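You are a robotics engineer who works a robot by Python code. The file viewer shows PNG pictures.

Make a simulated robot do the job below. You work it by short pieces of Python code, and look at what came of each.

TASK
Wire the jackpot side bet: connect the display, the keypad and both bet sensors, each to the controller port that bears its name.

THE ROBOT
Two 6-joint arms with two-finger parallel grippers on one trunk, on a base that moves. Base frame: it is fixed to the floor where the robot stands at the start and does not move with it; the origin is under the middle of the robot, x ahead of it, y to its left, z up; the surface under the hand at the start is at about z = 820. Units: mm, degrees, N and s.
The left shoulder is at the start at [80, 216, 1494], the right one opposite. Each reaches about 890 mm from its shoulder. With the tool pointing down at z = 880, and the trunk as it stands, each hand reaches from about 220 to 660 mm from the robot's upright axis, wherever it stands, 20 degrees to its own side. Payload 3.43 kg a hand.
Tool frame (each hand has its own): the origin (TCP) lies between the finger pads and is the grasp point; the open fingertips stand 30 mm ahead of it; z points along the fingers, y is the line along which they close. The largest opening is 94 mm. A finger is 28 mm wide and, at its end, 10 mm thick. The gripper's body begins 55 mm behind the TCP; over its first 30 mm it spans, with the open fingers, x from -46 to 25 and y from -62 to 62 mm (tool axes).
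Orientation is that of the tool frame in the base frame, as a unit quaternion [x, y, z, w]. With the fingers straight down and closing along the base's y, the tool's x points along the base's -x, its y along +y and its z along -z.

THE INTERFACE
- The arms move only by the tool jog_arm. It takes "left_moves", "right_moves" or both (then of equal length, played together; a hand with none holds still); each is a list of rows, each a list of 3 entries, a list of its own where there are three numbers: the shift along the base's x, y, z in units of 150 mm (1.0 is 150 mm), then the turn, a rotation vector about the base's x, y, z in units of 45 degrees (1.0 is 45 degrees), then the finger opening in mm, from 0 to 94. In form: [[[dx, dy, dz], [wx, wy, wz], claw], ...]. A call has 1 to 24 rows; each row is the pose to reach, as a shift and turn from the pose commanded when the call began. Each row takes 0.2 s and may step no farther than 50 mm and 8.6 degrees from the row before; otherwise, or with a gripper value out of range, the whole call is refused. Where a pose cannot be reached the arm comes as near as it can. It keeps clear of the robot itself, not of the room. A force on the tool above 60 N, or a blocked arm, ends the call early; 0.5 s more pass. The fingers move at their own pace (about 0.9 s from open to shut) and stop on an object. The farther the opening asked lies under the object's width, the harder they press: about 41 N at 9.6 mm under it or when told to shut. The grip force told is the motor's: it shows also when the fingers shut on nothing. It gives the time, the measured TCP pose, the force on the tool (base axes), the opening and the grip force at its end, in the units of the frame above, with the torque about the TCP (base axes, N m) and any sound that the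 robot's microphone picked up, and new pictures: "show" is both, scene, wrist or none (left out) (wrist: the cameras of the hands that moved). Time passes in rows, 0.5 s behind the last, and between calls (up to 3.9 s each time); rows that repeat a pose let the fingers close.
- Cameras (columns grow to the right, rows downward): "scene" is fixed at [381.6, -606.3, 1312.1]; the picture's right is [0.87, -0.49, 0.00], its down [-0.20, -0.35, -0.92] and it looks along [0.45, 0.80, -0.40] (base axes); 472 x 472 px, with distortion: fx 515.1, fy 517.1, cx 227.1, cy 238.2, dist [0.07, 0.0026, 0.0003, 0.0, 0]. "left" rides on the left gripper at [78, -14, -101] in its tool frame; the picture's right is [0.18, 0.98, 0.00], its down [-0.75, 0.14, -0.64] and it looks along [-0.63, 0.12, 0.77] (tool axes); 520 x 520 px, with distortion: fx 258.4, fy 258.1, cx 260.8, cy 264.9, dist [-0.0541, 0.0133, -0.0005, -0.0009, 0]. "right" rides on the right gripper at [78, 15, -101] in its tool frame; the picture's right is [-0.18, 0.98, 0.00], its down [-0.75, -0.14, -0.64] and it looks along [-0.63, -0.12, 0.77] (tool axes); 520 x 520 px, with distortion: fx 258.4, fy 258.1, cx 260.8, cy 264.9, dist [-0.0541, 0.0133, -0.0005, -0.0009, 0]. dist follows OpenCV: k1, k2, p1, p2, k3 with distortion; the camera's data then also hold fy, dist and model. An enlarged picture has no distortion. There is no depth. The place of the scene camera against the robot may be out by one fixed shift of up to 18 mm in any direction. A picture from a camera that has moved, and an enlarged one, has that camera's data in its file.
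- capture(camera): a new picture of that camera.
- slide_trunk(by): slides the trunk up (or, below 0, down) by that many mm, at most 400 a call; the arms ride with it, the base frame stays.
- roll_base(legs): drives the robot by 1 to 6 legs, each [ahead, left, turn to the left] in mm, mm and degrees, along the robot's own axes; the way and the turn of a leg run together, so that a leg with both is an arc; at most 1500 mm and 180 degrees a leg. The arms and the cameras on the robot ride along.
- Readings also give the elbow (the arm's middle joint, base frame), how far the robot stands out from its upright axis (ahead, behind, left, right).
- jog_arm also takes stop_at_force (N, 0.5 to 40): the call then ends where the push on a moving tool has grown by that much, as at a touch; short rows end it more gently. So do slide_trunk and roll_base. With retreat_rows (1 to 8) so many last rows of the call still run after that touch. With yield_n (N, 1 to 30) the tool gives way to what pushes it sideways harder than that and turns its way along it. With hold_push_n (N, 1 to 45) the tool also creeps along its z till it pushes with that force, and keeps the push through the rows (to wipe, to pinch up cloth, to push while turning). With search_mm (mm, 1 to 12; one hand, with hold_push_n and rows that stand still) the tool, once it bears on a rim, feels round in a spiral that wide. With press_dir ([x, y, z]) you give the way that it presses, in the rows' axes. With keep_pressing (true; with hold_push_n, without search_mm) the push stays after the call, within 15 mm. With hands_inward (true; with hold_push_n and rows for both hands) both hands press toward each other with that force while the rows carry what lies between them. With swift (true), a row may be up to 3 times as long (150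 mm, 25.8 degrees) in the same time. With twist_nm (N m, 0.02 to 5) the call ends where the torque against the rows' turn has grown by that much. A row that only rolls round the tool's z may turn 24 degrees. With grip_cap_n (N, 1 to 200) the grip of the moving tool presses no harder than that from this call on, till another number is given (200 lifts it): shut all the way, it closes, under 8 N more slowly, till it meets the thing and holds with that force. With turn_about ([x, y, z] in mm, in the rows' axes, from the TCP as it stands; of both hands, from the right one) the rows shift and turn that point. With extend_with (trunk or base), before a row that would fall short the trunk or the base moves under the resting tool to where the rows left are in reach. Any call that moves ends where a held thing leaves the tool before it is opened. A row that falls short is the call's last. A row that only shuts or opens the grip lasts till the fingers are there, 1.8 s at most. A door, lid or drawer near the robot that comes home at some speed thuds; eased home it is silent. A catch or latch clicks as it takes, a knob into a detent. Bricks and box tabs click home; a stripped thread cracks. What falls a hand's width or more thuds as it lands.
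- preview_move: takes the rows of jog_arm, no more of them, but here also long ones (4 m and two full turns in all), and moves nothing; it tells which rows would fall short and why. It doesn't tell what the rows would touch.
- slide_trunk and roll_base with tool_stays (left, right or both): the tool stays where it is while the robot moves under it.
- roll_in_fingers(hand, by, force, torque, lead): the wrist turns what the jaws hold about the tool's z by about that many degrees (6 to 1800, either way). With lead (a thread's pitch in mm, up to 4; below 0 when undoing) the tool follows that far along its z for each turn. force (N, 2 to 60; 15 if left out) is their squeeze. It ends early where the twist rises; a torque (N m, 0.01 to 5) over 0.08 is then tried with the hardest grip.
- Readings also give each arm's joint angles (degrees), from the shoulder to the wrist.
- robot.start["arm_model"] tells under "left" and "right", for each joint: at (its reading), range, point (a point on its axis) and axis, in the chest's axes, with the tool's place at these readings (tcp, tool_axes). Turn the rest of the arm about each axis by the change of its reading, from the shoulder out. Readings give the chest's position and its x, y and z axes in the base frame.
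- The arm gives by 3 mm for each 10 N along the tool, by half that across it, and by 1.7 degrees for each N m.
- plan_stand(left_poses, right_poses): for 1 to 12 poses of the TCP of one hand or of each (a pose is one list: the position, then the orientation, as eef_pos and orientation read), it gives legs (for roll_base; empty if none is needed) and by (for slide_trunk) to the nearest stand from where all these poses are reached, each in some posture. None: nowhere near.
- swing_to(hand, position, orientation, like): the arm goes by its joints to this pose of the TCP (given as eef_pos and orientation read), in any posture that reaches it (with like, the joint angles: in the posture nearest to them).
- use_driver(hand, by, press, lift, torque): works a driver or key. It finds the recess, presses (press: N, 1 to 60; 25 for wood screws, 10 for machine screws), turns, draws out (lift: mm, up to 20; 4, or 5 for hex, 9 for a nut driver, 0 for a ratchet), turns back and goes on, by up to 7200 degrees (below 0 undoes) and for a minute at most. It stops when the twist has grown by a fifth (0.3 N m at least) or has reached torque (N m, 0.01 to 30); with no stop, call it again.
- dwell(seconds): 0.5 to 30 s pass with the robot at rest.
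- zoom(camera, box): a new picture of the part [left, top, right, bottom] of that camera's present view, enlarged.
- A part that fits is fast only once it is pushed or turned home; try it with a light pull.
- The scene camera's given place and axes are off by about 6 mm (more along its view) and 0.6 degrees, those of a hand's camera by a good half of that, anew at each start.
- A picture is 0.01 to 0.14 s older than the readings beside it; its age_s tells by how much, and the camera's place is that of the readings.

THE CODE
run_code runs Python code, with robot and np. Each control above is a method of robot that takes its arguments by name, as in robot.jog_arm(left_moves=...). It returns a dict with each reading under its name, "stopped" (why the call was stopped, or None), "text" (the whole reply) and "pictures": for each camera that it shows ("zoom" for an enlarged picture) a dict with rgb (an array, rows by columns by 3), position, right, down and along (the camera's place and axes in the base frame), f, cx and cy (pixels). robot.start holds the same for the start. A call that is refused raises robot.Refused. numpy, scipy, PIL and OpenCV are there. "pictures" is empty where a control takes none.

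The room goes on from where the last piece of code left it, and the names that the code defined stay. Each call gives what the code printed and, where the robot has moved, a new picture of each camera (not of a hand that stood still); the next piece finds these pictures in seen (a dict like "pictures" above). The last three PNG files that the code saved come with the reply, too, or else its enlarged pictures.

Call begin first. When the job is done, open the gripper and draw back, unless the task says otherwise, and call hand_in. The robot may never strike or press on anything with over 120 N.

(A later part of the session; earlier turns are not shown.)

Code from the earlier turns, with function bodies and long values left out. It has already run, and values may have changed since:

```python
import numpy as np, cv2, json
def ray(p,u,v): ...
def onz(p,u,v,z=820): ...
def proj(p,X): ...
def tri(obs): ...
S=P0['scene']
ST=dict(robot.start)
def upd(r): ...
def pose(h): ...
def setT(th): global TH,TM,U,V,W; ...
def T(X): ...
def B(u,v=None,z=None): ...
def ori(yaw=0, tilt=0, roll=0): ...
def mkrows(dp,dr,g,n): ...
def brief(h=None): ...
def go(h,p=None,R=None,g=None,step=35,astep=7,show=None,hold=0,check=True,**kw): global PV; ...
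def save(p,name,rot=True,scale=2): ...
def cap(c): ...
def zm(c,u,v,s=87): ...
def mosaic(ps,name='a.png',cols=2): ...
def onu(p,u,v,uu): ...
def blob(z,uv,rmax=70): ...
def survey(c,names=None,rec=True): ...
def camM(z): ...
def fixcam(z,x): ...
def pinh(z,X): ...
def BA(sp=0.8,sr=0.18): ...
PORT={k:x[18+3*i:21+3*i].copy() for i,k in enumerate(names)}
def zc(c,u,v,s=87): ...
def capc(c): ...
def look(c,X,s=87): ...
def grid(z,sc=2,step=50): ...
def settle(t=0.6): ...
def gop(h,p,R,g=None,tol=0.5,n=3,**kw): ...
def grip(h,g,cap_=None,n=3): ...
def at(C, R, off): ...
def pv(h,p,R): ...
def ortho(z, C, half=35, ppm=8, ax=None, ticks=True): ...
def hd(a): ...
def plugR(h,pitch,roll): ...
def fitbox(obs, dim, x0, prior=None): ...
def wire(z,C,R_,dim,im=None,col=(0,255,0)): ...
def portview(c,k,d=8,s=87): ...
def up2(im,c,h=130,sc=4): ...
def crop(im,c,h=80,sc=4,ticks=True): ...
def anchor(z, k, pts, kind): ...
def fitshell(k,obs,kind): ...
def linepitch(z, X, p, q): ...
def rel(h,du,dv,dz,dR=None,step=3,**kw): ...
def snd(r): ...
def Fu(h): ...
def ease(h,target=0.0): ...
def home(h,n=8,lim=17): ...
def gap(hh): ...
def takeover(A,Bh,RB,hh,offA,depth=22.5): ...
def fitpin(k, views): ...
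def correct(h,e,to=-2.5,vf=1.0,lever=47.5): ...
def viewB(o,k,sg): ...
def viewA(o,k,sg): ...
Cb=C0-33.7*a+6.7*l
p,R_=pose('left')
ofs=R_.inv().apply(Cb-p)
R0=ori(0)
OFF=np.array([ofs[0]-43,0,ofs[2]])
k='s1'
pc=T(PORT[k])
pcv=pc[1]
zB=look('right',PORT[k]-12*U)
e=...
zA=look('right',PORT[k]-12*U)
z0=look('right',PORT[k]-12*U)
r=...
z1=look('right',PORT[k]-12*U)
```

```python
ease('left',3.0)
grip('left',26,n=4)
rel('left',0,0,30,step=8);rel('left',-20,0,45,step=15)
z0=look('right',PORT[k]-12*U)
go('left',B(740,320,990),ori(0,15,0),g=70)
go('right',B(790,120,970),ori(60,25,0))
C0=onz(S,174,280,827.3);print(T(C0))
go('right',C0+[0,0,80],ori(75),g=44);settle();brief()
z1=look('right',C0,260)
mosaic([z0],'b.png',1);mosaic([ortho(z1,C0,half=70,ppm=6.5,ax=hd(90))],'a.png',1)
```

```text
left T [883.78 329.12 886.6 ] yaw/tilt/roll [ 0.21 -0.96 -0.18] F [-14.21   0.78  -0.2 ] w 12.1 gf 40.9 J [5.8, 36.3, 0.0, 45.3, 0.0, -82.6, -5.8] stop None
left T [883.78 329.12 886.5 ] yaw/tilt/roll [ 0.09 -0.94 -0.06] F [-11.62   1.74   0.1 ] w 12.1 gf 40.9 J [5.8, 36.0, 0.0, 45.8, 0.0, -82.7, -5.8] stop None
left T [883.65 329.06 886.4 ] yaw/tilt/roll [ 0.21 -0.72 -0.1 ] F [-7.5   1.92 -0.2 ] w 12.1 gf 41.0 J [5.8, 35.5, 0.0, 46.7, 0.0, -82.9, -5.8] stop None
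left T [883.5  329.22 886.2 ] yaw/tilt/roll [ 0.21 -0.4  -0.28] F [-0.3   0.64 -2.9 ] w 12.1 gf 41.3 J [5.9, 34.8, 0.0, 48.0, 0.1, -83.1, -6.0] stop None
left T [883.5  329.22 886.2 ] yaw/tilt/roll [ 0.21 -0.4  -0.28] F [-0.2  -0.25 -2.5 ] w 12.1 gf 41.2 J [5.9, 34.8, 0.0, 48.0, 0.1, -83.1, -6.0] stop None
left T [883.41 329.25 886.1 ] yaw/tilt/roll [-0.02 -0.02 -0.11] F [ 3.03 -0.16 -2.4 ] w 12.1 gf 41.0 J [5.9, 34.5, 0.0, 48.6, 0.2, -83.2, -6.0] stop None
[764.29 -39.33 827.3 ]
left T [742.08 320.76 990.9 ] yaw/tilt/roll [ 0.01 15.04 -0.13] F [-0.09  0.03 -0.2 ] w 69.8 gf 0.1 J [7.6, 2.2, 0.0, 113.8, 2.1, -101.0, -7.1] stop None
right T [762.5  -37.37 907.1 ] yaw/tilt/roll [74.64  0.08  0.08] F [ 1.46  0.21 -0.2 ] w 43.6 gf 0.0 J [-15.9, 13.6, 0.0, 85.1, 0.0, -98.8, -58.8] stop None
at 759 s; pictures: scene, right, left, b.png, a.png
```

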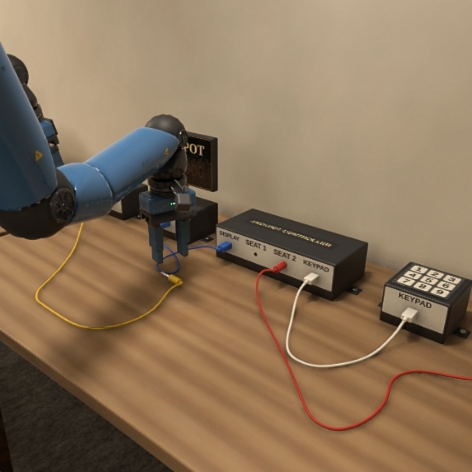

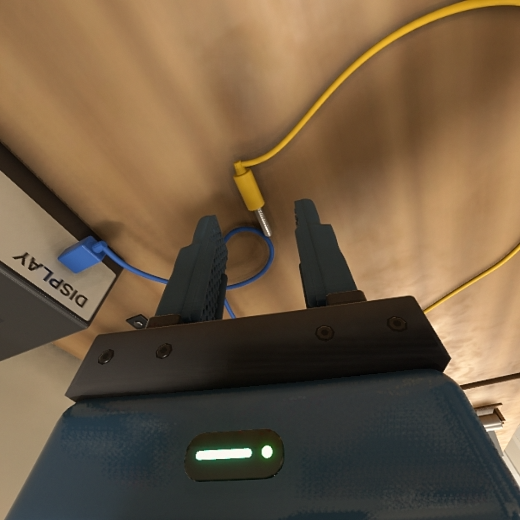

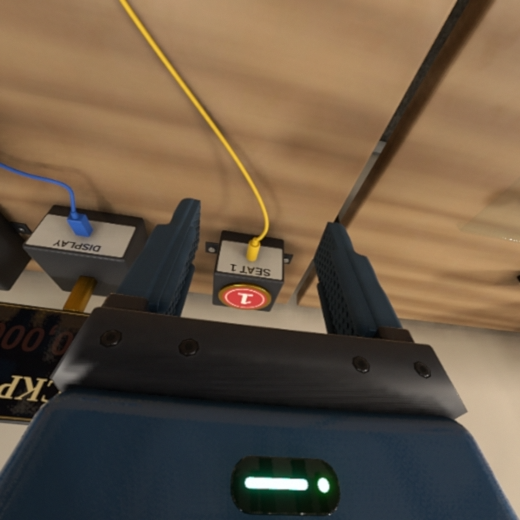

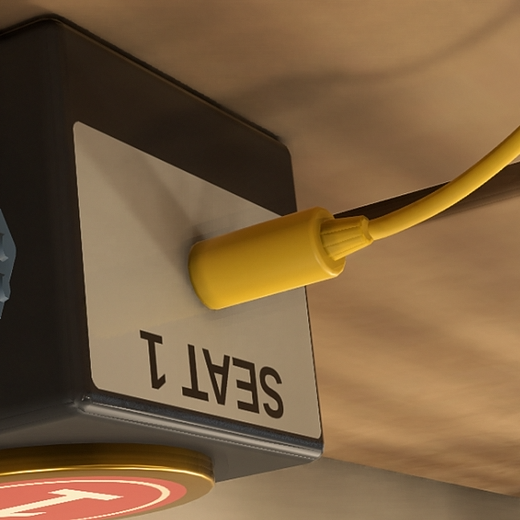

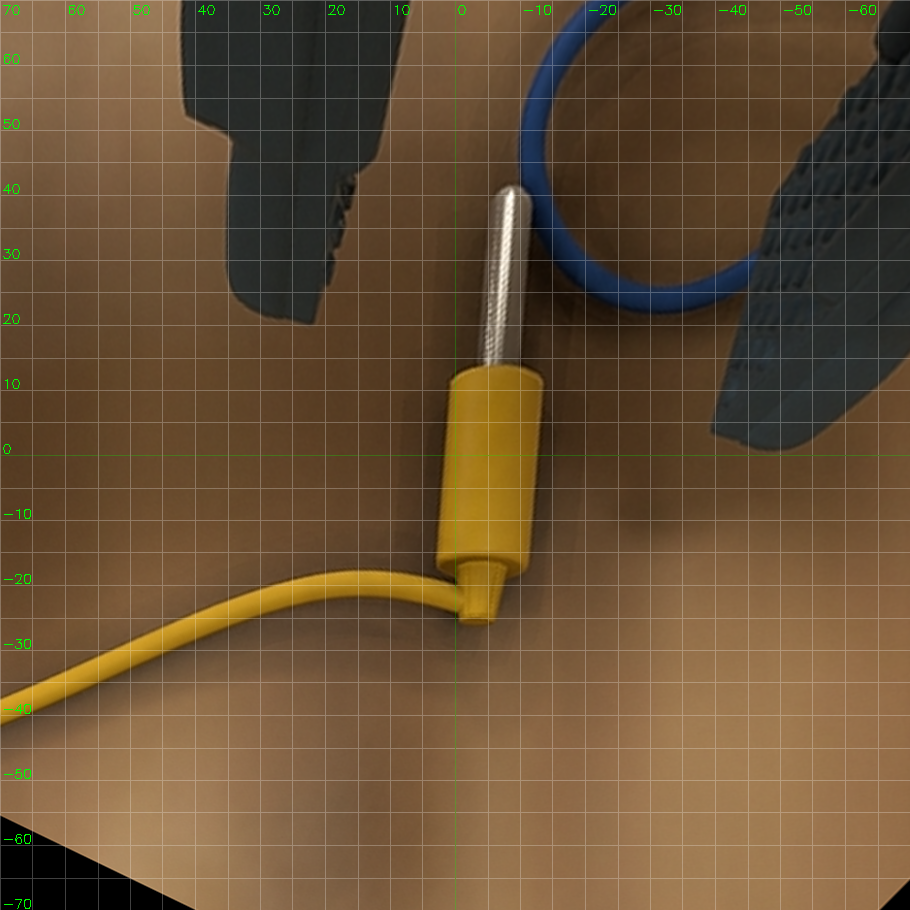

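```python
a,l=hd(90);Cb=C0-3.1*a-5.35*l;h=85.4;Rg=ori(h);a=hd(h)[0]
grip('right',22,n=4)
gop('right',Cb+2*a+[0,0,45],Rg,n=0);settle()
r=go('right',Cb+2*a+[0,0,25],Rg,step=3,stop_at_force=4);settle();brief('right')
z0=look('right',Cb,150)
grip('right',0,25,n=7);brief('right')
rel('right',-6,-12,2,step=4)
rel('right',0,-15,35,step=10)
go('right',B(780,-125,880),ori(0),step=15);settle()
go('right',B(780,-125,858),ori(0),step=8);settle()
r=rel('right',0,0,-10,step=0.8,stop_at_force=2.5);brief('right')
grip('right',24,n=4)
C0=pose('right')[0]-2*U;C0[2]=827.3
rel('right',-3,0,32,step=8)
z1=look('right',C0,200)
mosaic([z0],'b.png',1);mosaic([ortho(z1,C0,half=55,ppm=8,ax=hd(0))],'a.png',1)
```

```text
right T [770.64 -38.99 851.1 ] yaw/tilt/roll [85.55  0.09  0.07] F [ 0.13  0.06 -0.5 ] w 21.6 gf 0.1 J [-15.2, 15.1, 0.0, 73.0, 0.2, -88.0, -70.1] stop None
right T [770.67 -38.9  850.9 ] yaw/tilt/roll [85.55  0.09  0.07] F [-0.14 -0.38  0.8 ] w 12.6 gf 24.6 J [-15.2, 15.2, 0.0, 72.9, 0.2, -88.0, -70.1] stop None
STOPPED stopped in row 13 (right hand): the force on the tool changed by as much as was asked; the commanded pose now lies on the row's line, as far along as the tool got
right T [ 777.85 -124.72  849.1 ] yaw/tilt/roll [-0.15  0.04  0.23] F [ 0.13 -0.8   1.1 ] w 12.6 gf 24.7 J [-4.2, 14.1, 0.0, 74.4, 0.2, -88.5, 4.5] stop None
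at 782 s; pictures: scene, right, b.png, a.png
```

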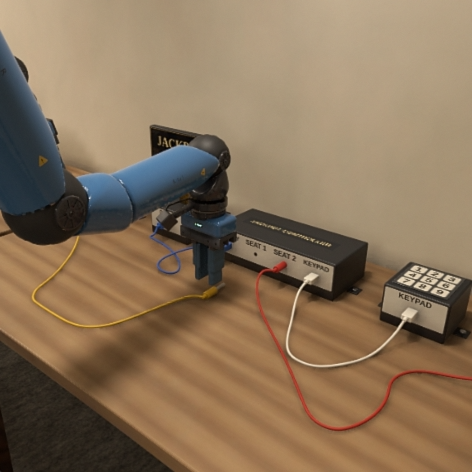

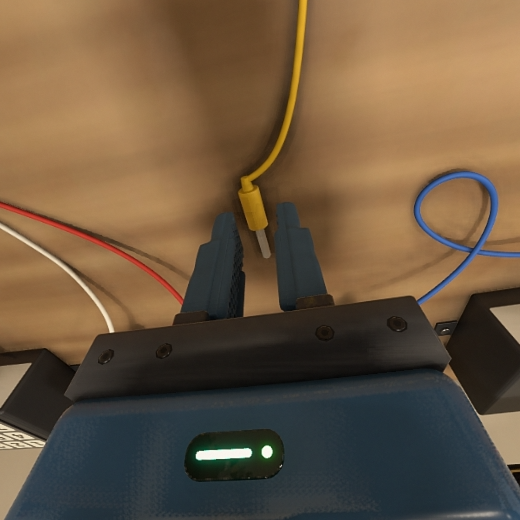

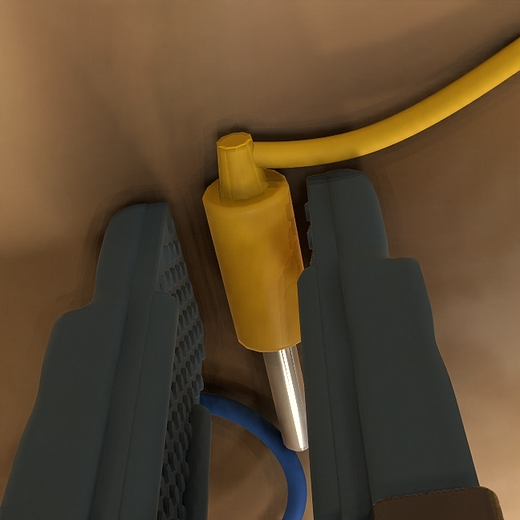

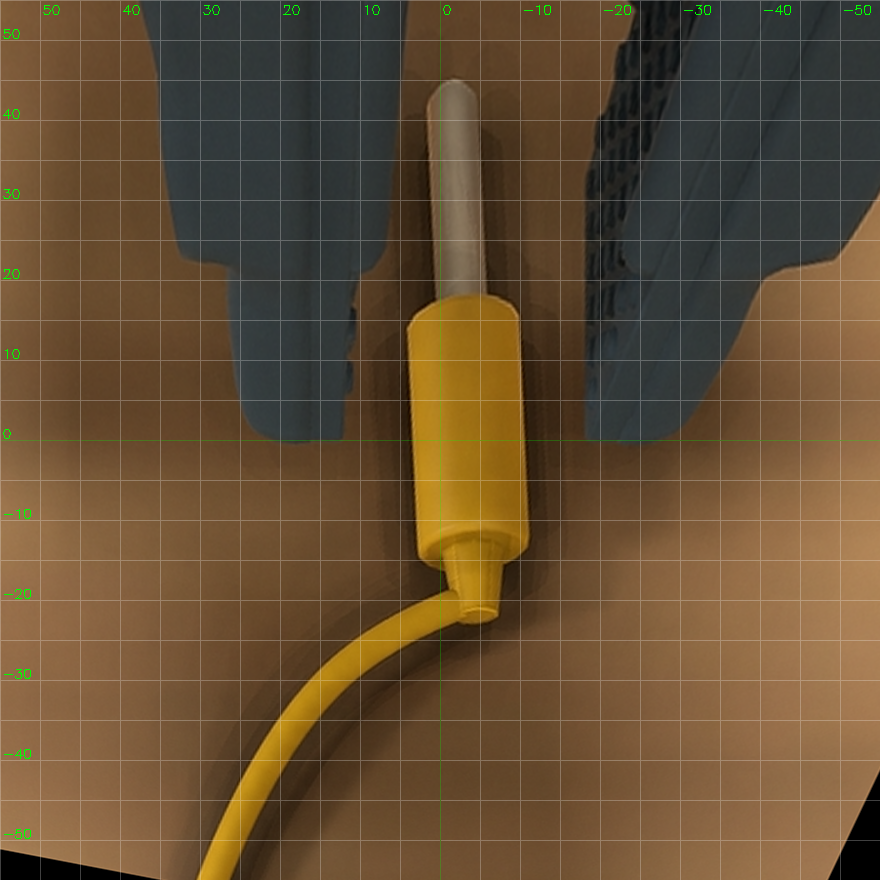

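```python
Cb=C0+0.7*U-3.5*V;h=2.5;Rg=ori(h);a=hd(h)[0]
gop('right',Cb-6.5*a+[0,0,45],Rg,n=0);settle()
r=go('right',Cb-6.5*a+[0,0,25],Rg,step=3,stop_at_force=4);settle();brief('right')
grip('right',0,200,n=7);brief('right')
p,R_=pose('right');ofs=R_.inv().apply(Cb-p);print('body centre in tool',ofs)
go('right',p+[0,0,35],step=12)
R0=ori(0);OFF=np.array([ofs[0]-43,0,ofs[2]])
k='cs1';pc=T(PORT[k])
go('right',at(PORT[k]-25*U,R0,OFF),R0,step=15);settle()
gop('right',at(PORT[k]-8*U,R0,OFF),R0,n=0,step=6);settle()
go('left',B(780,pc[1]+260,1000),ori(-55,18,0))
go('left',B(825,pc[1]+165,990),ori(-72,15,0));settle();zB=look('left',PORT[k]-12*U)
zA=viewA('left',k,1);brief()
mosaic([crop(zA,(260,260),h=106,sc=3),crop(zB,(260,260),h=106,sc=3)],'a.png')
```

```text
right T [ 769.46 -129.51  851.2 ] yaw/tilt/roll [ 2.43  0.18 -0.27] F [-0.51 -1.09  0.9 ] w 23.5 gf 0.1 J [-4.0, 12.3, 0.0, 77.0, -0.2, -89.1, 1.7] stop None
right T [ 769.59 -129.45  850.8 ] yaw/tilt/roll [ 2.43  0.18 -0.27] F [-0.19  0.07  0.2 ] w 12.5 gf 40.8 J [-4.0, 12.3, 0.0, 76.9, -0.2, -89.0, 1.7] stop None
body centre in tool [-8.59  0.35 23.53]
left T [809.31  -3.93 916.6 ] yaw/tilt/roll [-69.91  34.79  -0.08] F [ 0.32 -0.01  0.8 ] w 69.8 gf 0.1 J [-21.3, 17.3, 0.0, 74.9, 27.3, -69.9, -53.2] stop None
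right T [ 847.03 -134.85  885.3 ] yaw/tilt/roll [ 0.09 -0.15 -0.21] F [ 0.08  0.5  -0.1 ] w 12.5 gf 40.8 J [-2.6, 25.7, 0.0, 63.3, -0.2, -89.1, 2.6] stop None
at 799 s; pictures: scene, right, left, a.png
```

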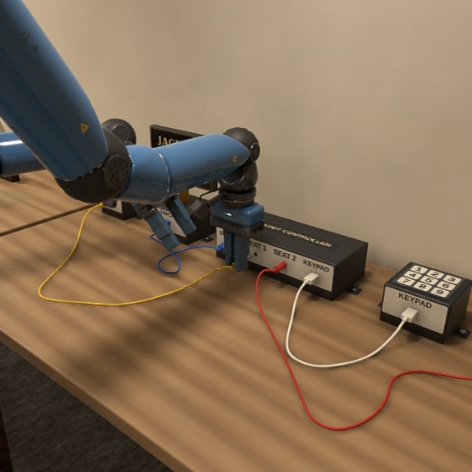

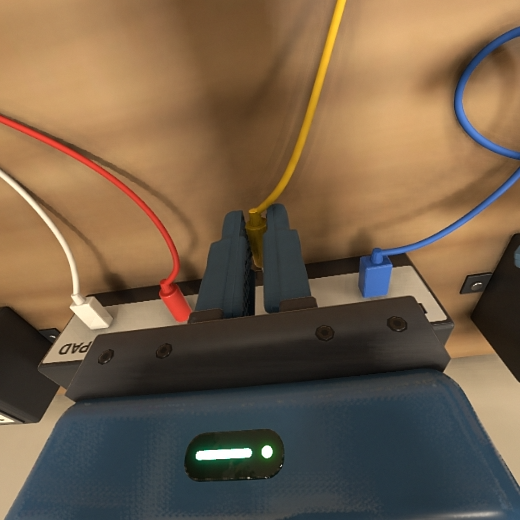

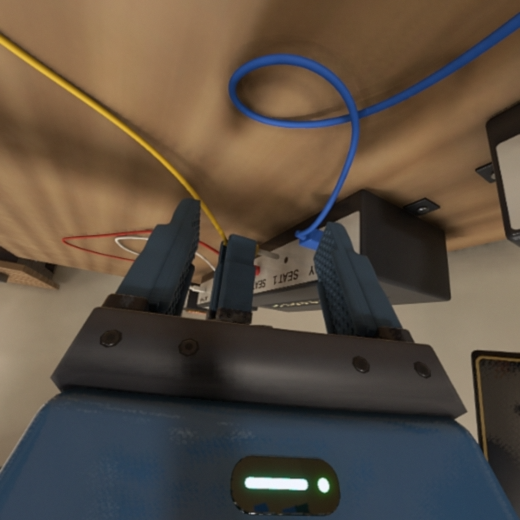

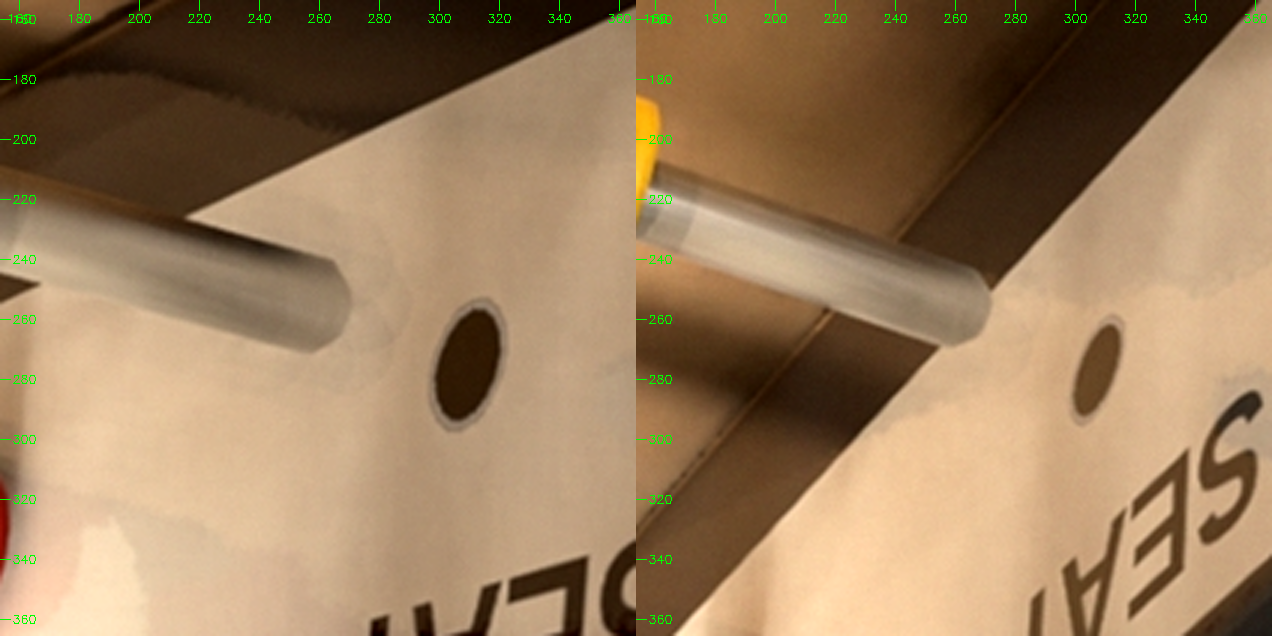

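```python
e=fitpin(k,[(zA,(309.3,275),[(160,228.5),(250,253)],(268,258)),(zB,(307.3,276.8),[(170,224.3),(250,251.8)],(270,258.5))])
if abs(e[4])<1: e[4]=0
correct('right',e,-2.5,1.0,51)
zA=look('left',PORT[k]-12*U)
go('left',B(825,pc[1]+165,990),ori(-72,15,0));settle();zB=look('left',PORT[k]-12*U)
mosaic([crop(zA,(260,260),h=106,sc=3),crop(zB,(260,260),h=106,sc=3)],'a.png')
```

```text
cam shift [ 0.67  0.52 -0.26] res [ 0.01 -0.  ]
cam shift [ 0.02  0.29 -0.37] res [ 0.   -0.01]
tip rel port, yaw, pitch [-9.95  0.59 -0.93  0.09 -0.13] res [-0.03  0.02  0.03  0.04 -0.03 -0.03  0.04]
right T [ 855.15 -135.94  886.6 ] yaw/tilt/roll [ 0.09 -0.15 -0.21] F [ 0.67 -0.78 -0.5 ] w 12.5 gf 40.8 J [-2.5, 27.3, 0.0, 60.8, -0.2, -88.2, 2.5] stop None
at 802 s; pictures: scene, right, left, a.png
```

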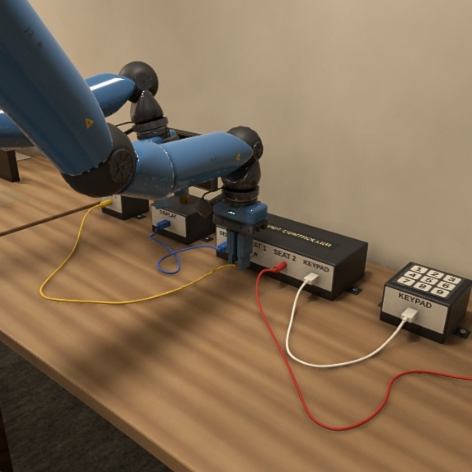

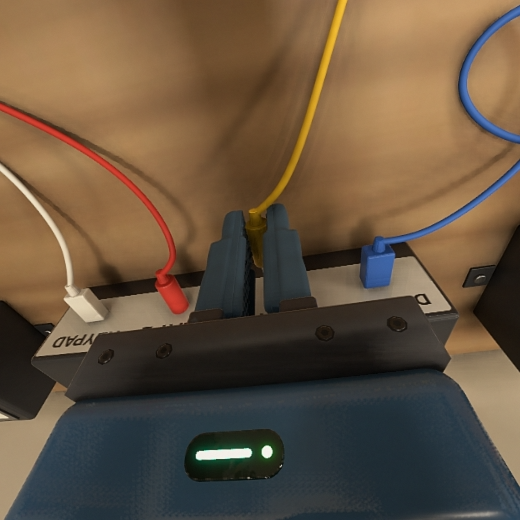

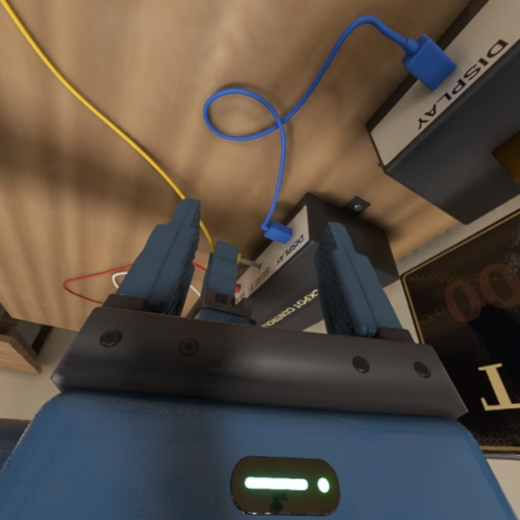

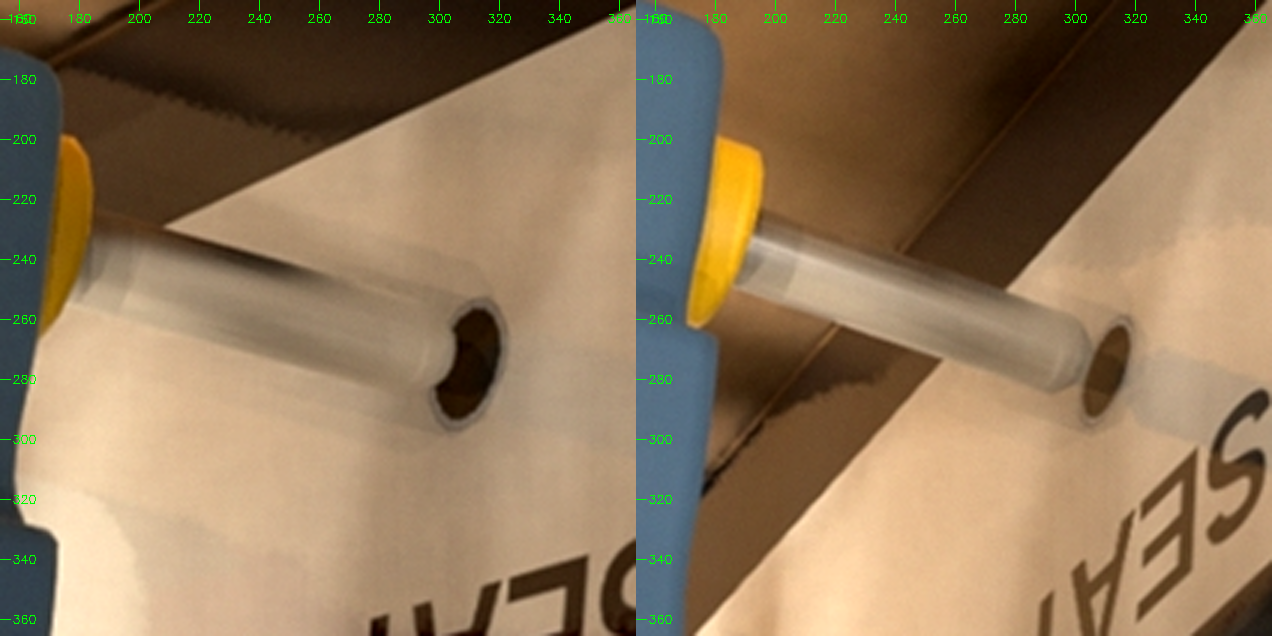

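```python
e=fitpin(k,[(zA,(309.2,274.7),[(190,241),(280,265.3)],(303,271.5)),(zB,(310.7,277),[(200,238.3),(285,267.3)],(303,273.5))])
rel('right',0,-e[1],-e[2])
r=rel('right',9,0,0,step=0.5,stop_at_force=12);snd(r);brief('right')
z0=look('left',PORT[k]-12*U)
if not r['stopped'] and Fu('right')>-6:
    r=rel('right',14,0,0,step=0.8,stop_at_force=12);snd(r);brief('right')
    home('right',n=10)
z1=look('left',PORT[k]-12*U)
mosaic([z0,z1],'a.png',2)
```

```text
cam shift [ 0.69  0.52 -0.22] res [ 0.02 -0.  ]
cam shift [-0.32 -0.22  0.09] res [-0.01  0.  ]
tip rel port, yaw, pitch [-1.68 -0.04 -0.3   0.18 -0.1 ] res [-0.04 -0.04  0.42  0.06  0.07 -0.46  0.09]
right T [ 862.74 -135.33  886.4 ] yaw/tilt/roll [ 0.21 -0.    0.  ] F [0.24 0.66 0.7 ] w 12.5 gf 40.9 J [-2.5, 28.9, 0.0, 58.1, -0.2, -87.2, 2.5] stop None
right T [ 873.56 -135.18  886.7 ] yaw/tilt/roll [ 0.09 -0.62 -0.24] F [-5.54  0.88 -0.2 ] w 12.5 gf 41.3 J [-2.4, 32.3, 0.0, 52.3, -0.1, -85.3, 2.3] stop None
right T [ 875.65 -136.16  886.1 ] yaw/tilt/roll [ 0.21 -0.63 -0.24] F [-7.41 -0.14  0.8 ] w 12.5 gf 40.8 J [-2.4, 32.7, 0.0, 51.7, -0.2, -85.0, 2.5] stop None
right T [ 877.09 -135.74  887.5 ] yaw/tilt/roll [ 0.21 -0.68  0.12] F [-11.46   0.72   2.5 ] w 12.5 gf 40.7 J [-2.2, 33.2, 0.0, 50.7, 0.2, -84.7, 2.2] stop None
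right T [ 880.29 -136.6   887.  ] yaw/tilt/roll [ 0.21 -0.56  0.1 ] F [-8.19  1.22  1.7 ] w 12.5 gf 40.7 J [-2.2, 34.0, 0.0, 49.4, 0.2, -84.0, 2.2] stop None
right T [ 882.93 -136.94  886.1 ] yaw/tilt/roll [ 0.21 -0.66  0.24] F [-8.87  0.51  1.1 ] w 12.5 gf 41.4 J [-2.2, 34.6, 0.0, 48.3, 0.2, -83.6, 2.2] stop None
   >> ['heard: snap']
right T [ 886.5  -136.23  885.4 ] yaw/tilt/roll [ 0.21 -0.68  0.12] F [-7.98 -0.25  1.5 ] w 12.5 gf 41.2 J [-2.3, 35.4, 0.0, 46.9, 0.1, -83.0, 2.3] stop None
right T [ 887.35 -135.37  887.4 ] yaw/tilt/roll [ 0.09 -0.79  0.14] F [-11.65   1.65   2.4 ] w 12.5 gf 41.2 J [-2.2, 36.0, 0.0, 45.7, 0.2, -82.7, 2.1] stop None
right T [ 887.35 -135.37  887.4 ] yaw/tilt/roll [ 0.09 -1.04  0.07] F [-15.93   0.46   3.4 ] w 12.5 gf 41.1 J [-2.2, 36.4, 0.0, 44.9, 0.2, -82.4, 2.2] stop None
right T [ 887.51 -135.22  887.4 ] yaw/tilt/roll [ 0.09 -1.04  0.07] F [-21.54  -1.73   5.5 ] w 12.5 gf 41.3 J [-2.2, 36.9, 0.0, 44.0, 0.1, -82.2, 2.3] stop None
at 827 s; pictures: scene, right, left, a.png
```

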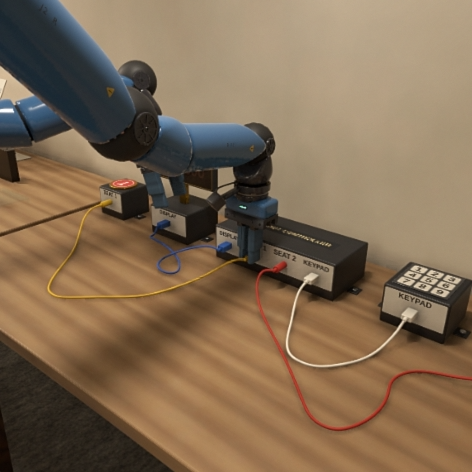

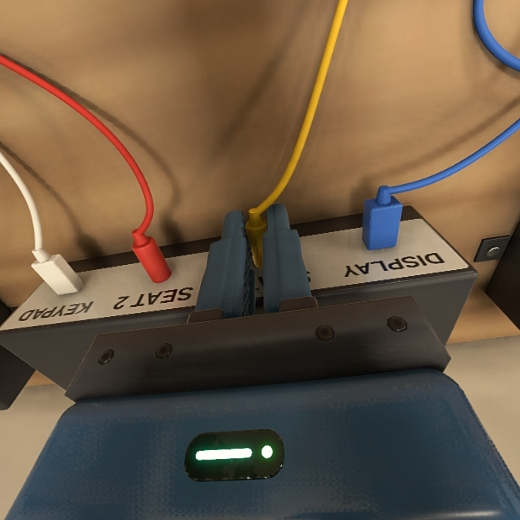

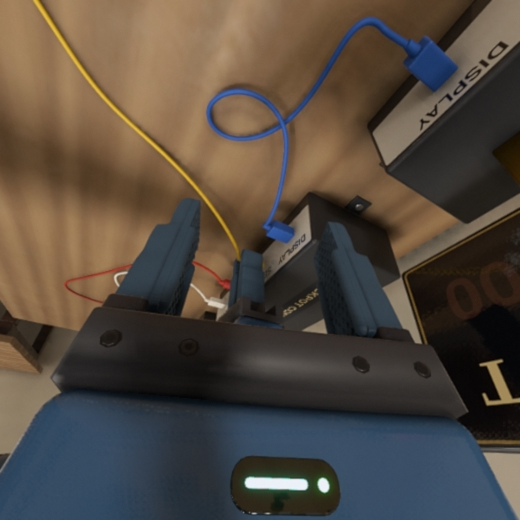

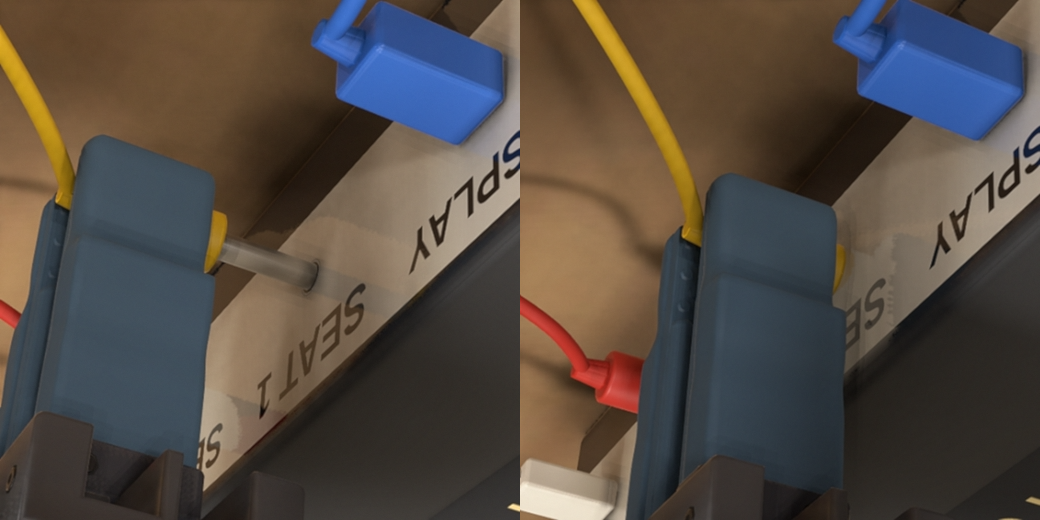

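```python
ease('right',3.0)
grip('right',26,n=4)
rel('right',0,0,30,step=8);rel('right',-20,0,50,step=15)
go('left',B(760,200,1000),ori(-20,15,0))
go('right',B(860,-200,985),ori(75,5,0),g=80);settle()
ims=[look('right',PORT[q]-10*U,87) for q in('ck','cs2','cs1','cd')]
go('left',B(850,240,1000),ori(70,8,0),g=80);settle()
ims.append(look('left',PORT['s1']-10*U,87))
go('left',B(850,230,1000),ori(-70,8,0));settle()
ims.append(look('left',PORT['d']-10*U,87))
mosaic(ims,'a.png',3)
```

```text
right T [ 887.48 -135.31  887.4 ] yaw/tilt/roll [ 0.09 -0.92  0.05] F [-15.99   0.58   3.3 ] w 12.5 gf 40.6 J [-2.2, 36.5, 0.0, 44.8, 0.1, -82.5, 2.3] stop None
right T [ 887.48 -135.31  887.3 ] yaw/tilt/roll [ 0.09 -0.9   0.16] F [-12.05   1.15   0.6 ] w 12.5 gf 41.0 J [-2.2, 36.0, 0.0, 45.8, 0.2, -82.8, 2.2] stop None
right T [ 887.35 -135.37  887.1 ] yaw/tilt/roll [-0.02 -0.56  0.1 ] F [-5.32 -0.27  0.4 ] w 12.5 gf 40.9 J [-2.2, 35.4, 0.0, 46.9, 0.2, -83.0, 2.3] stop None
right T [ 887.16 -135.3   887.  ] yaw/tilt/roll [ 0.21 -0.34  0.06] F [-1.15 -0.22 -2.6 ] w 12.5 gf 41.4 J [-2.2, 34.9, 0.0, 47.9, 0.1, -83.2, 2.3] stop None
right T [ 887.13 -135.4   886.9 ] yaw/tilt/roll [ 0.09 -0.32  0.17] F [ 0.47  1.85 -2.  ] w 12.5 gf 40.2 J [-2.2, 34.7, 0.0, 48.2, 0.2, -83.2, 2.1] stop None
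right T [ 887.13 -135.4   886.9 ] yaw/tilt/roll [ 0.09 -0.19  0.27] F [ 3.15  0.44 -2.2 ] w 12.5 gf 41.2 J [-2.2, 34.6, 0.0, 48.5, 0.2, -83.3, 2.2] stop None
at 853 s; pictures: scene, right, left, a.png
```

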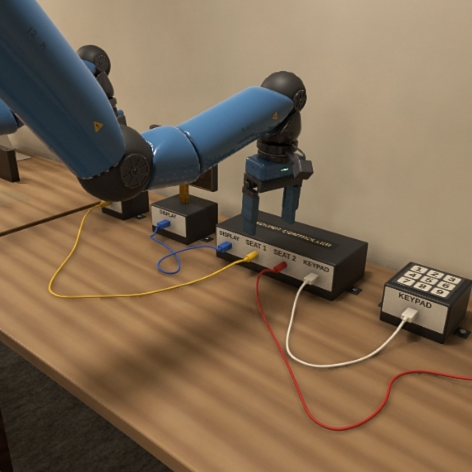

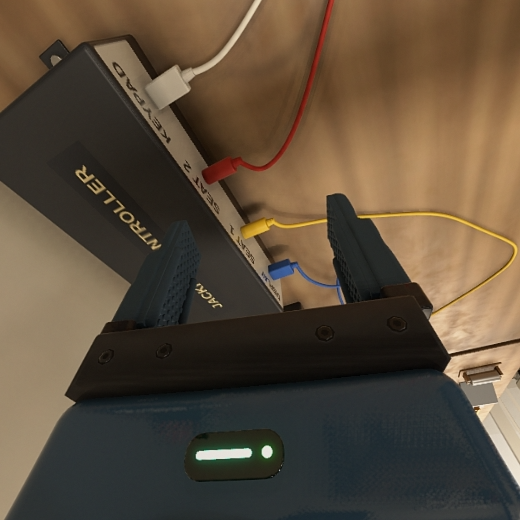

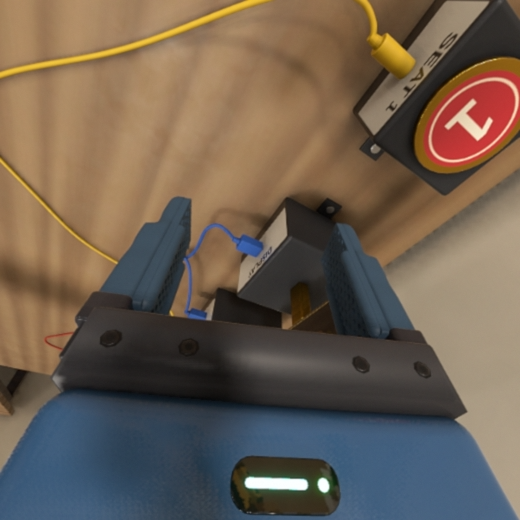

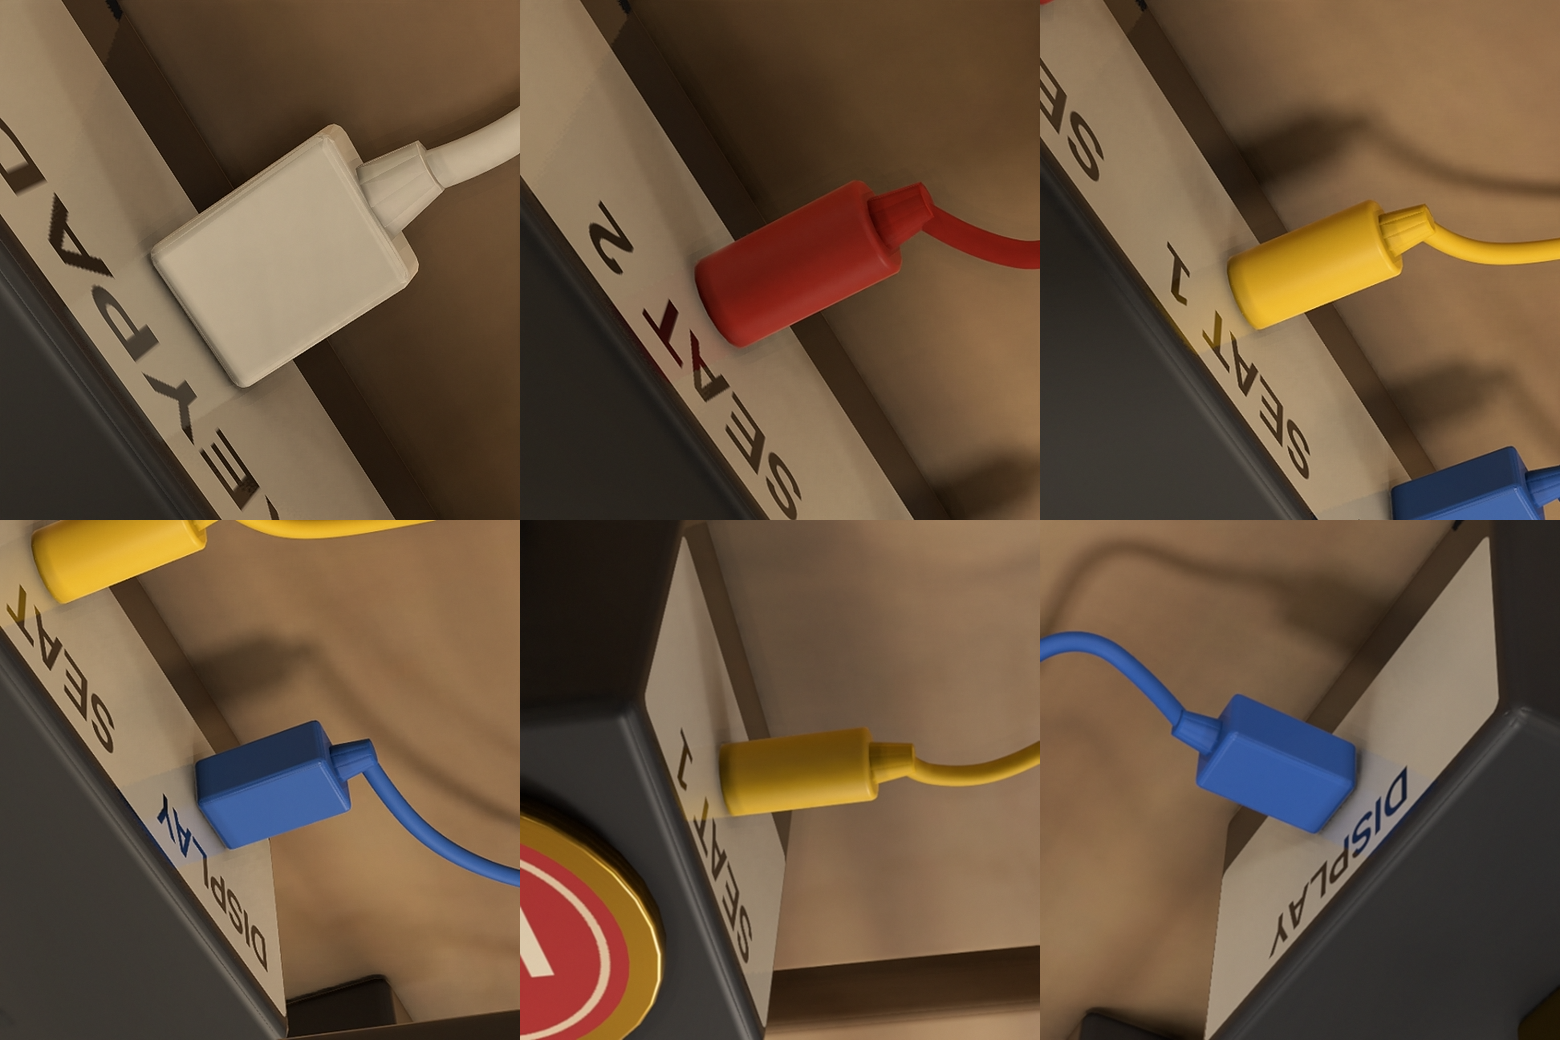

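```python
go('left',B(740,280,1000),ori(0,20,0),g=94)
go('right',B(740,-200,1000),ori(0,20,0),g=94)
r=upd(robot.roll_base(legs=[[0,-350,0]]));settle();print(r['stopped'],T(ST['chest position']))
go('right',B(865,-570,995),ori(-80,8,0));settle()
ims=[look('right',PORT['s2']-10*U,87),look('right',PORT['k']-10*U,87)]
go('right',B(740,-520,1010),ori(0,25,0))
r=upd(robot.roll_base(legs=[[-120,100,0],[-100,100,0]]));settle(2);print(r['stopped'],T(ST['chest position']));brief()
ims.append(robot.zoom(camera='scene',box=[90,100,250,260])['pictures']['zoom'])
mosaic(ims,'a.png',3)
```

```text
None [ 261.97 -289.68 1444.8 ]
None [  38.94  -89.57 1443.7 ]
left T [ 518.34  135.59 1000.2 ] yaw/tilt/roll [ 0.17 20.24 -0.03] F [-1.03 -0.47  0.2 ] w 93.7 gf 0.1 J [1.1, -1.1, 0.0, 118.2, 0.4, -96.9, -1.2] stop None
right T [ 515.95 -323.4  1009.4 ] yaw/tilt/roll [-0.3  25.37  0.22] F [-0.64 -0.3   0.2 ] w 93.6 gf 0.0 J [3.9, -4.5, 0.0, 122.2, 1.5, -92.5, -2.7] stop None
at 873 s; pictures: scene, right, left, a.png
```

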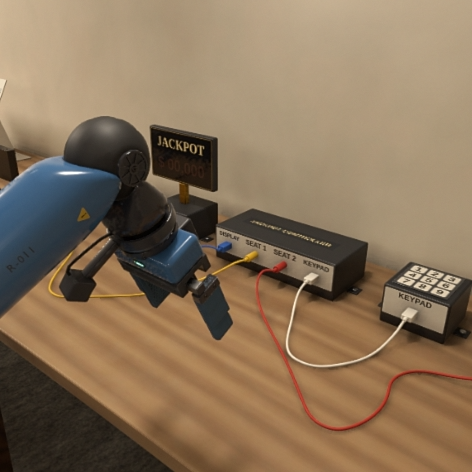

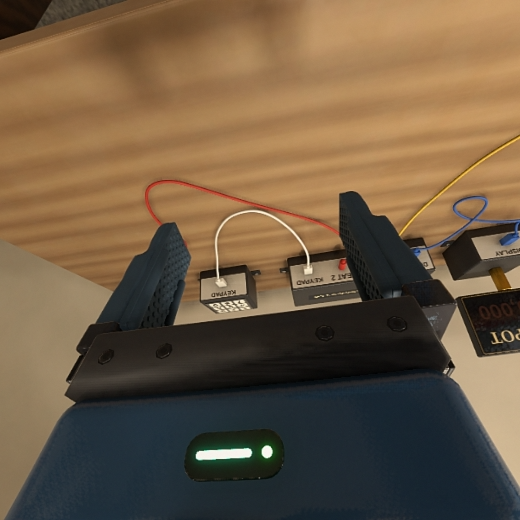

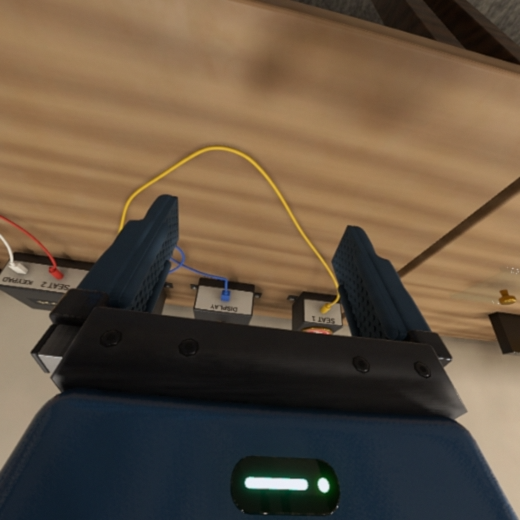

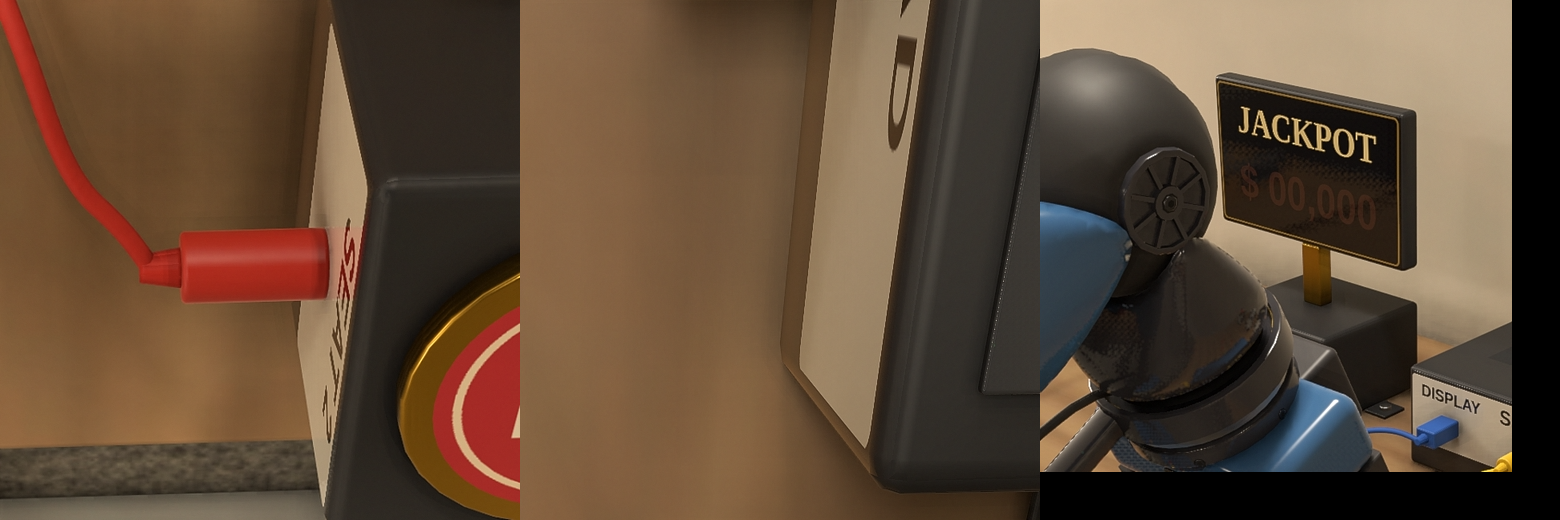

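```python
settle(3)
ims=[zm('scene',412,312,79),zm('scene',268,262,120),look('left',PORT['d']-10*U,87),look('left',PORT['s1']-10*U,87)]
mosaic(ims,'a.png',2)
```

```text
at 876 s; pictures: scene, a.png
```

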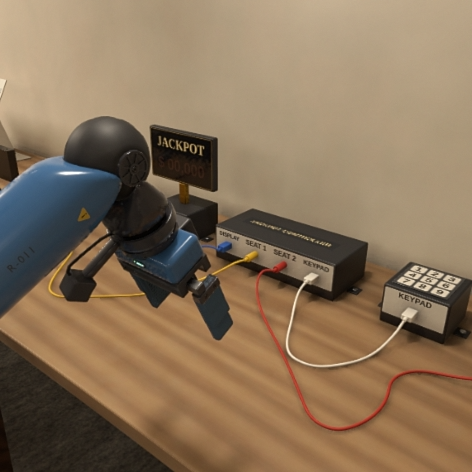

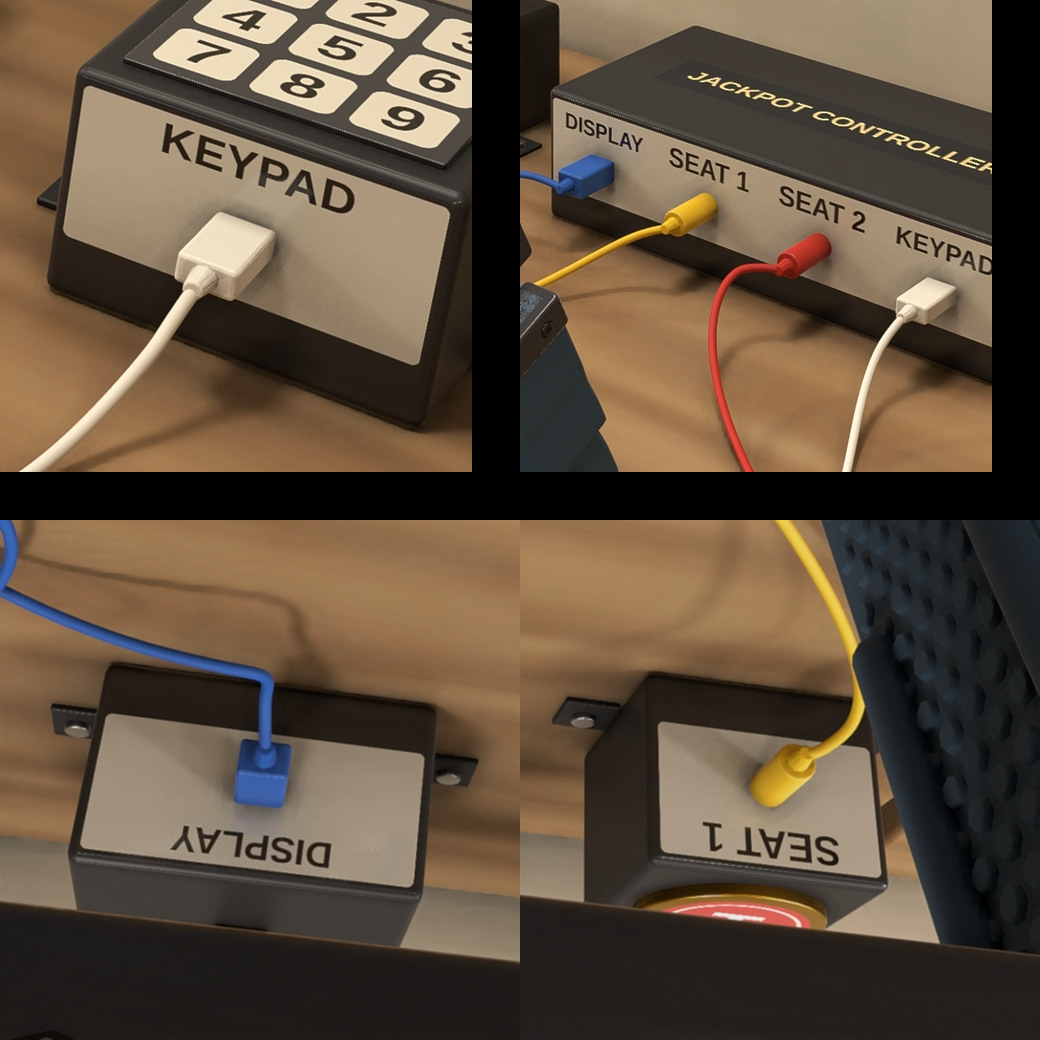

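Request:
hand_in()

```text
Handed in.
```

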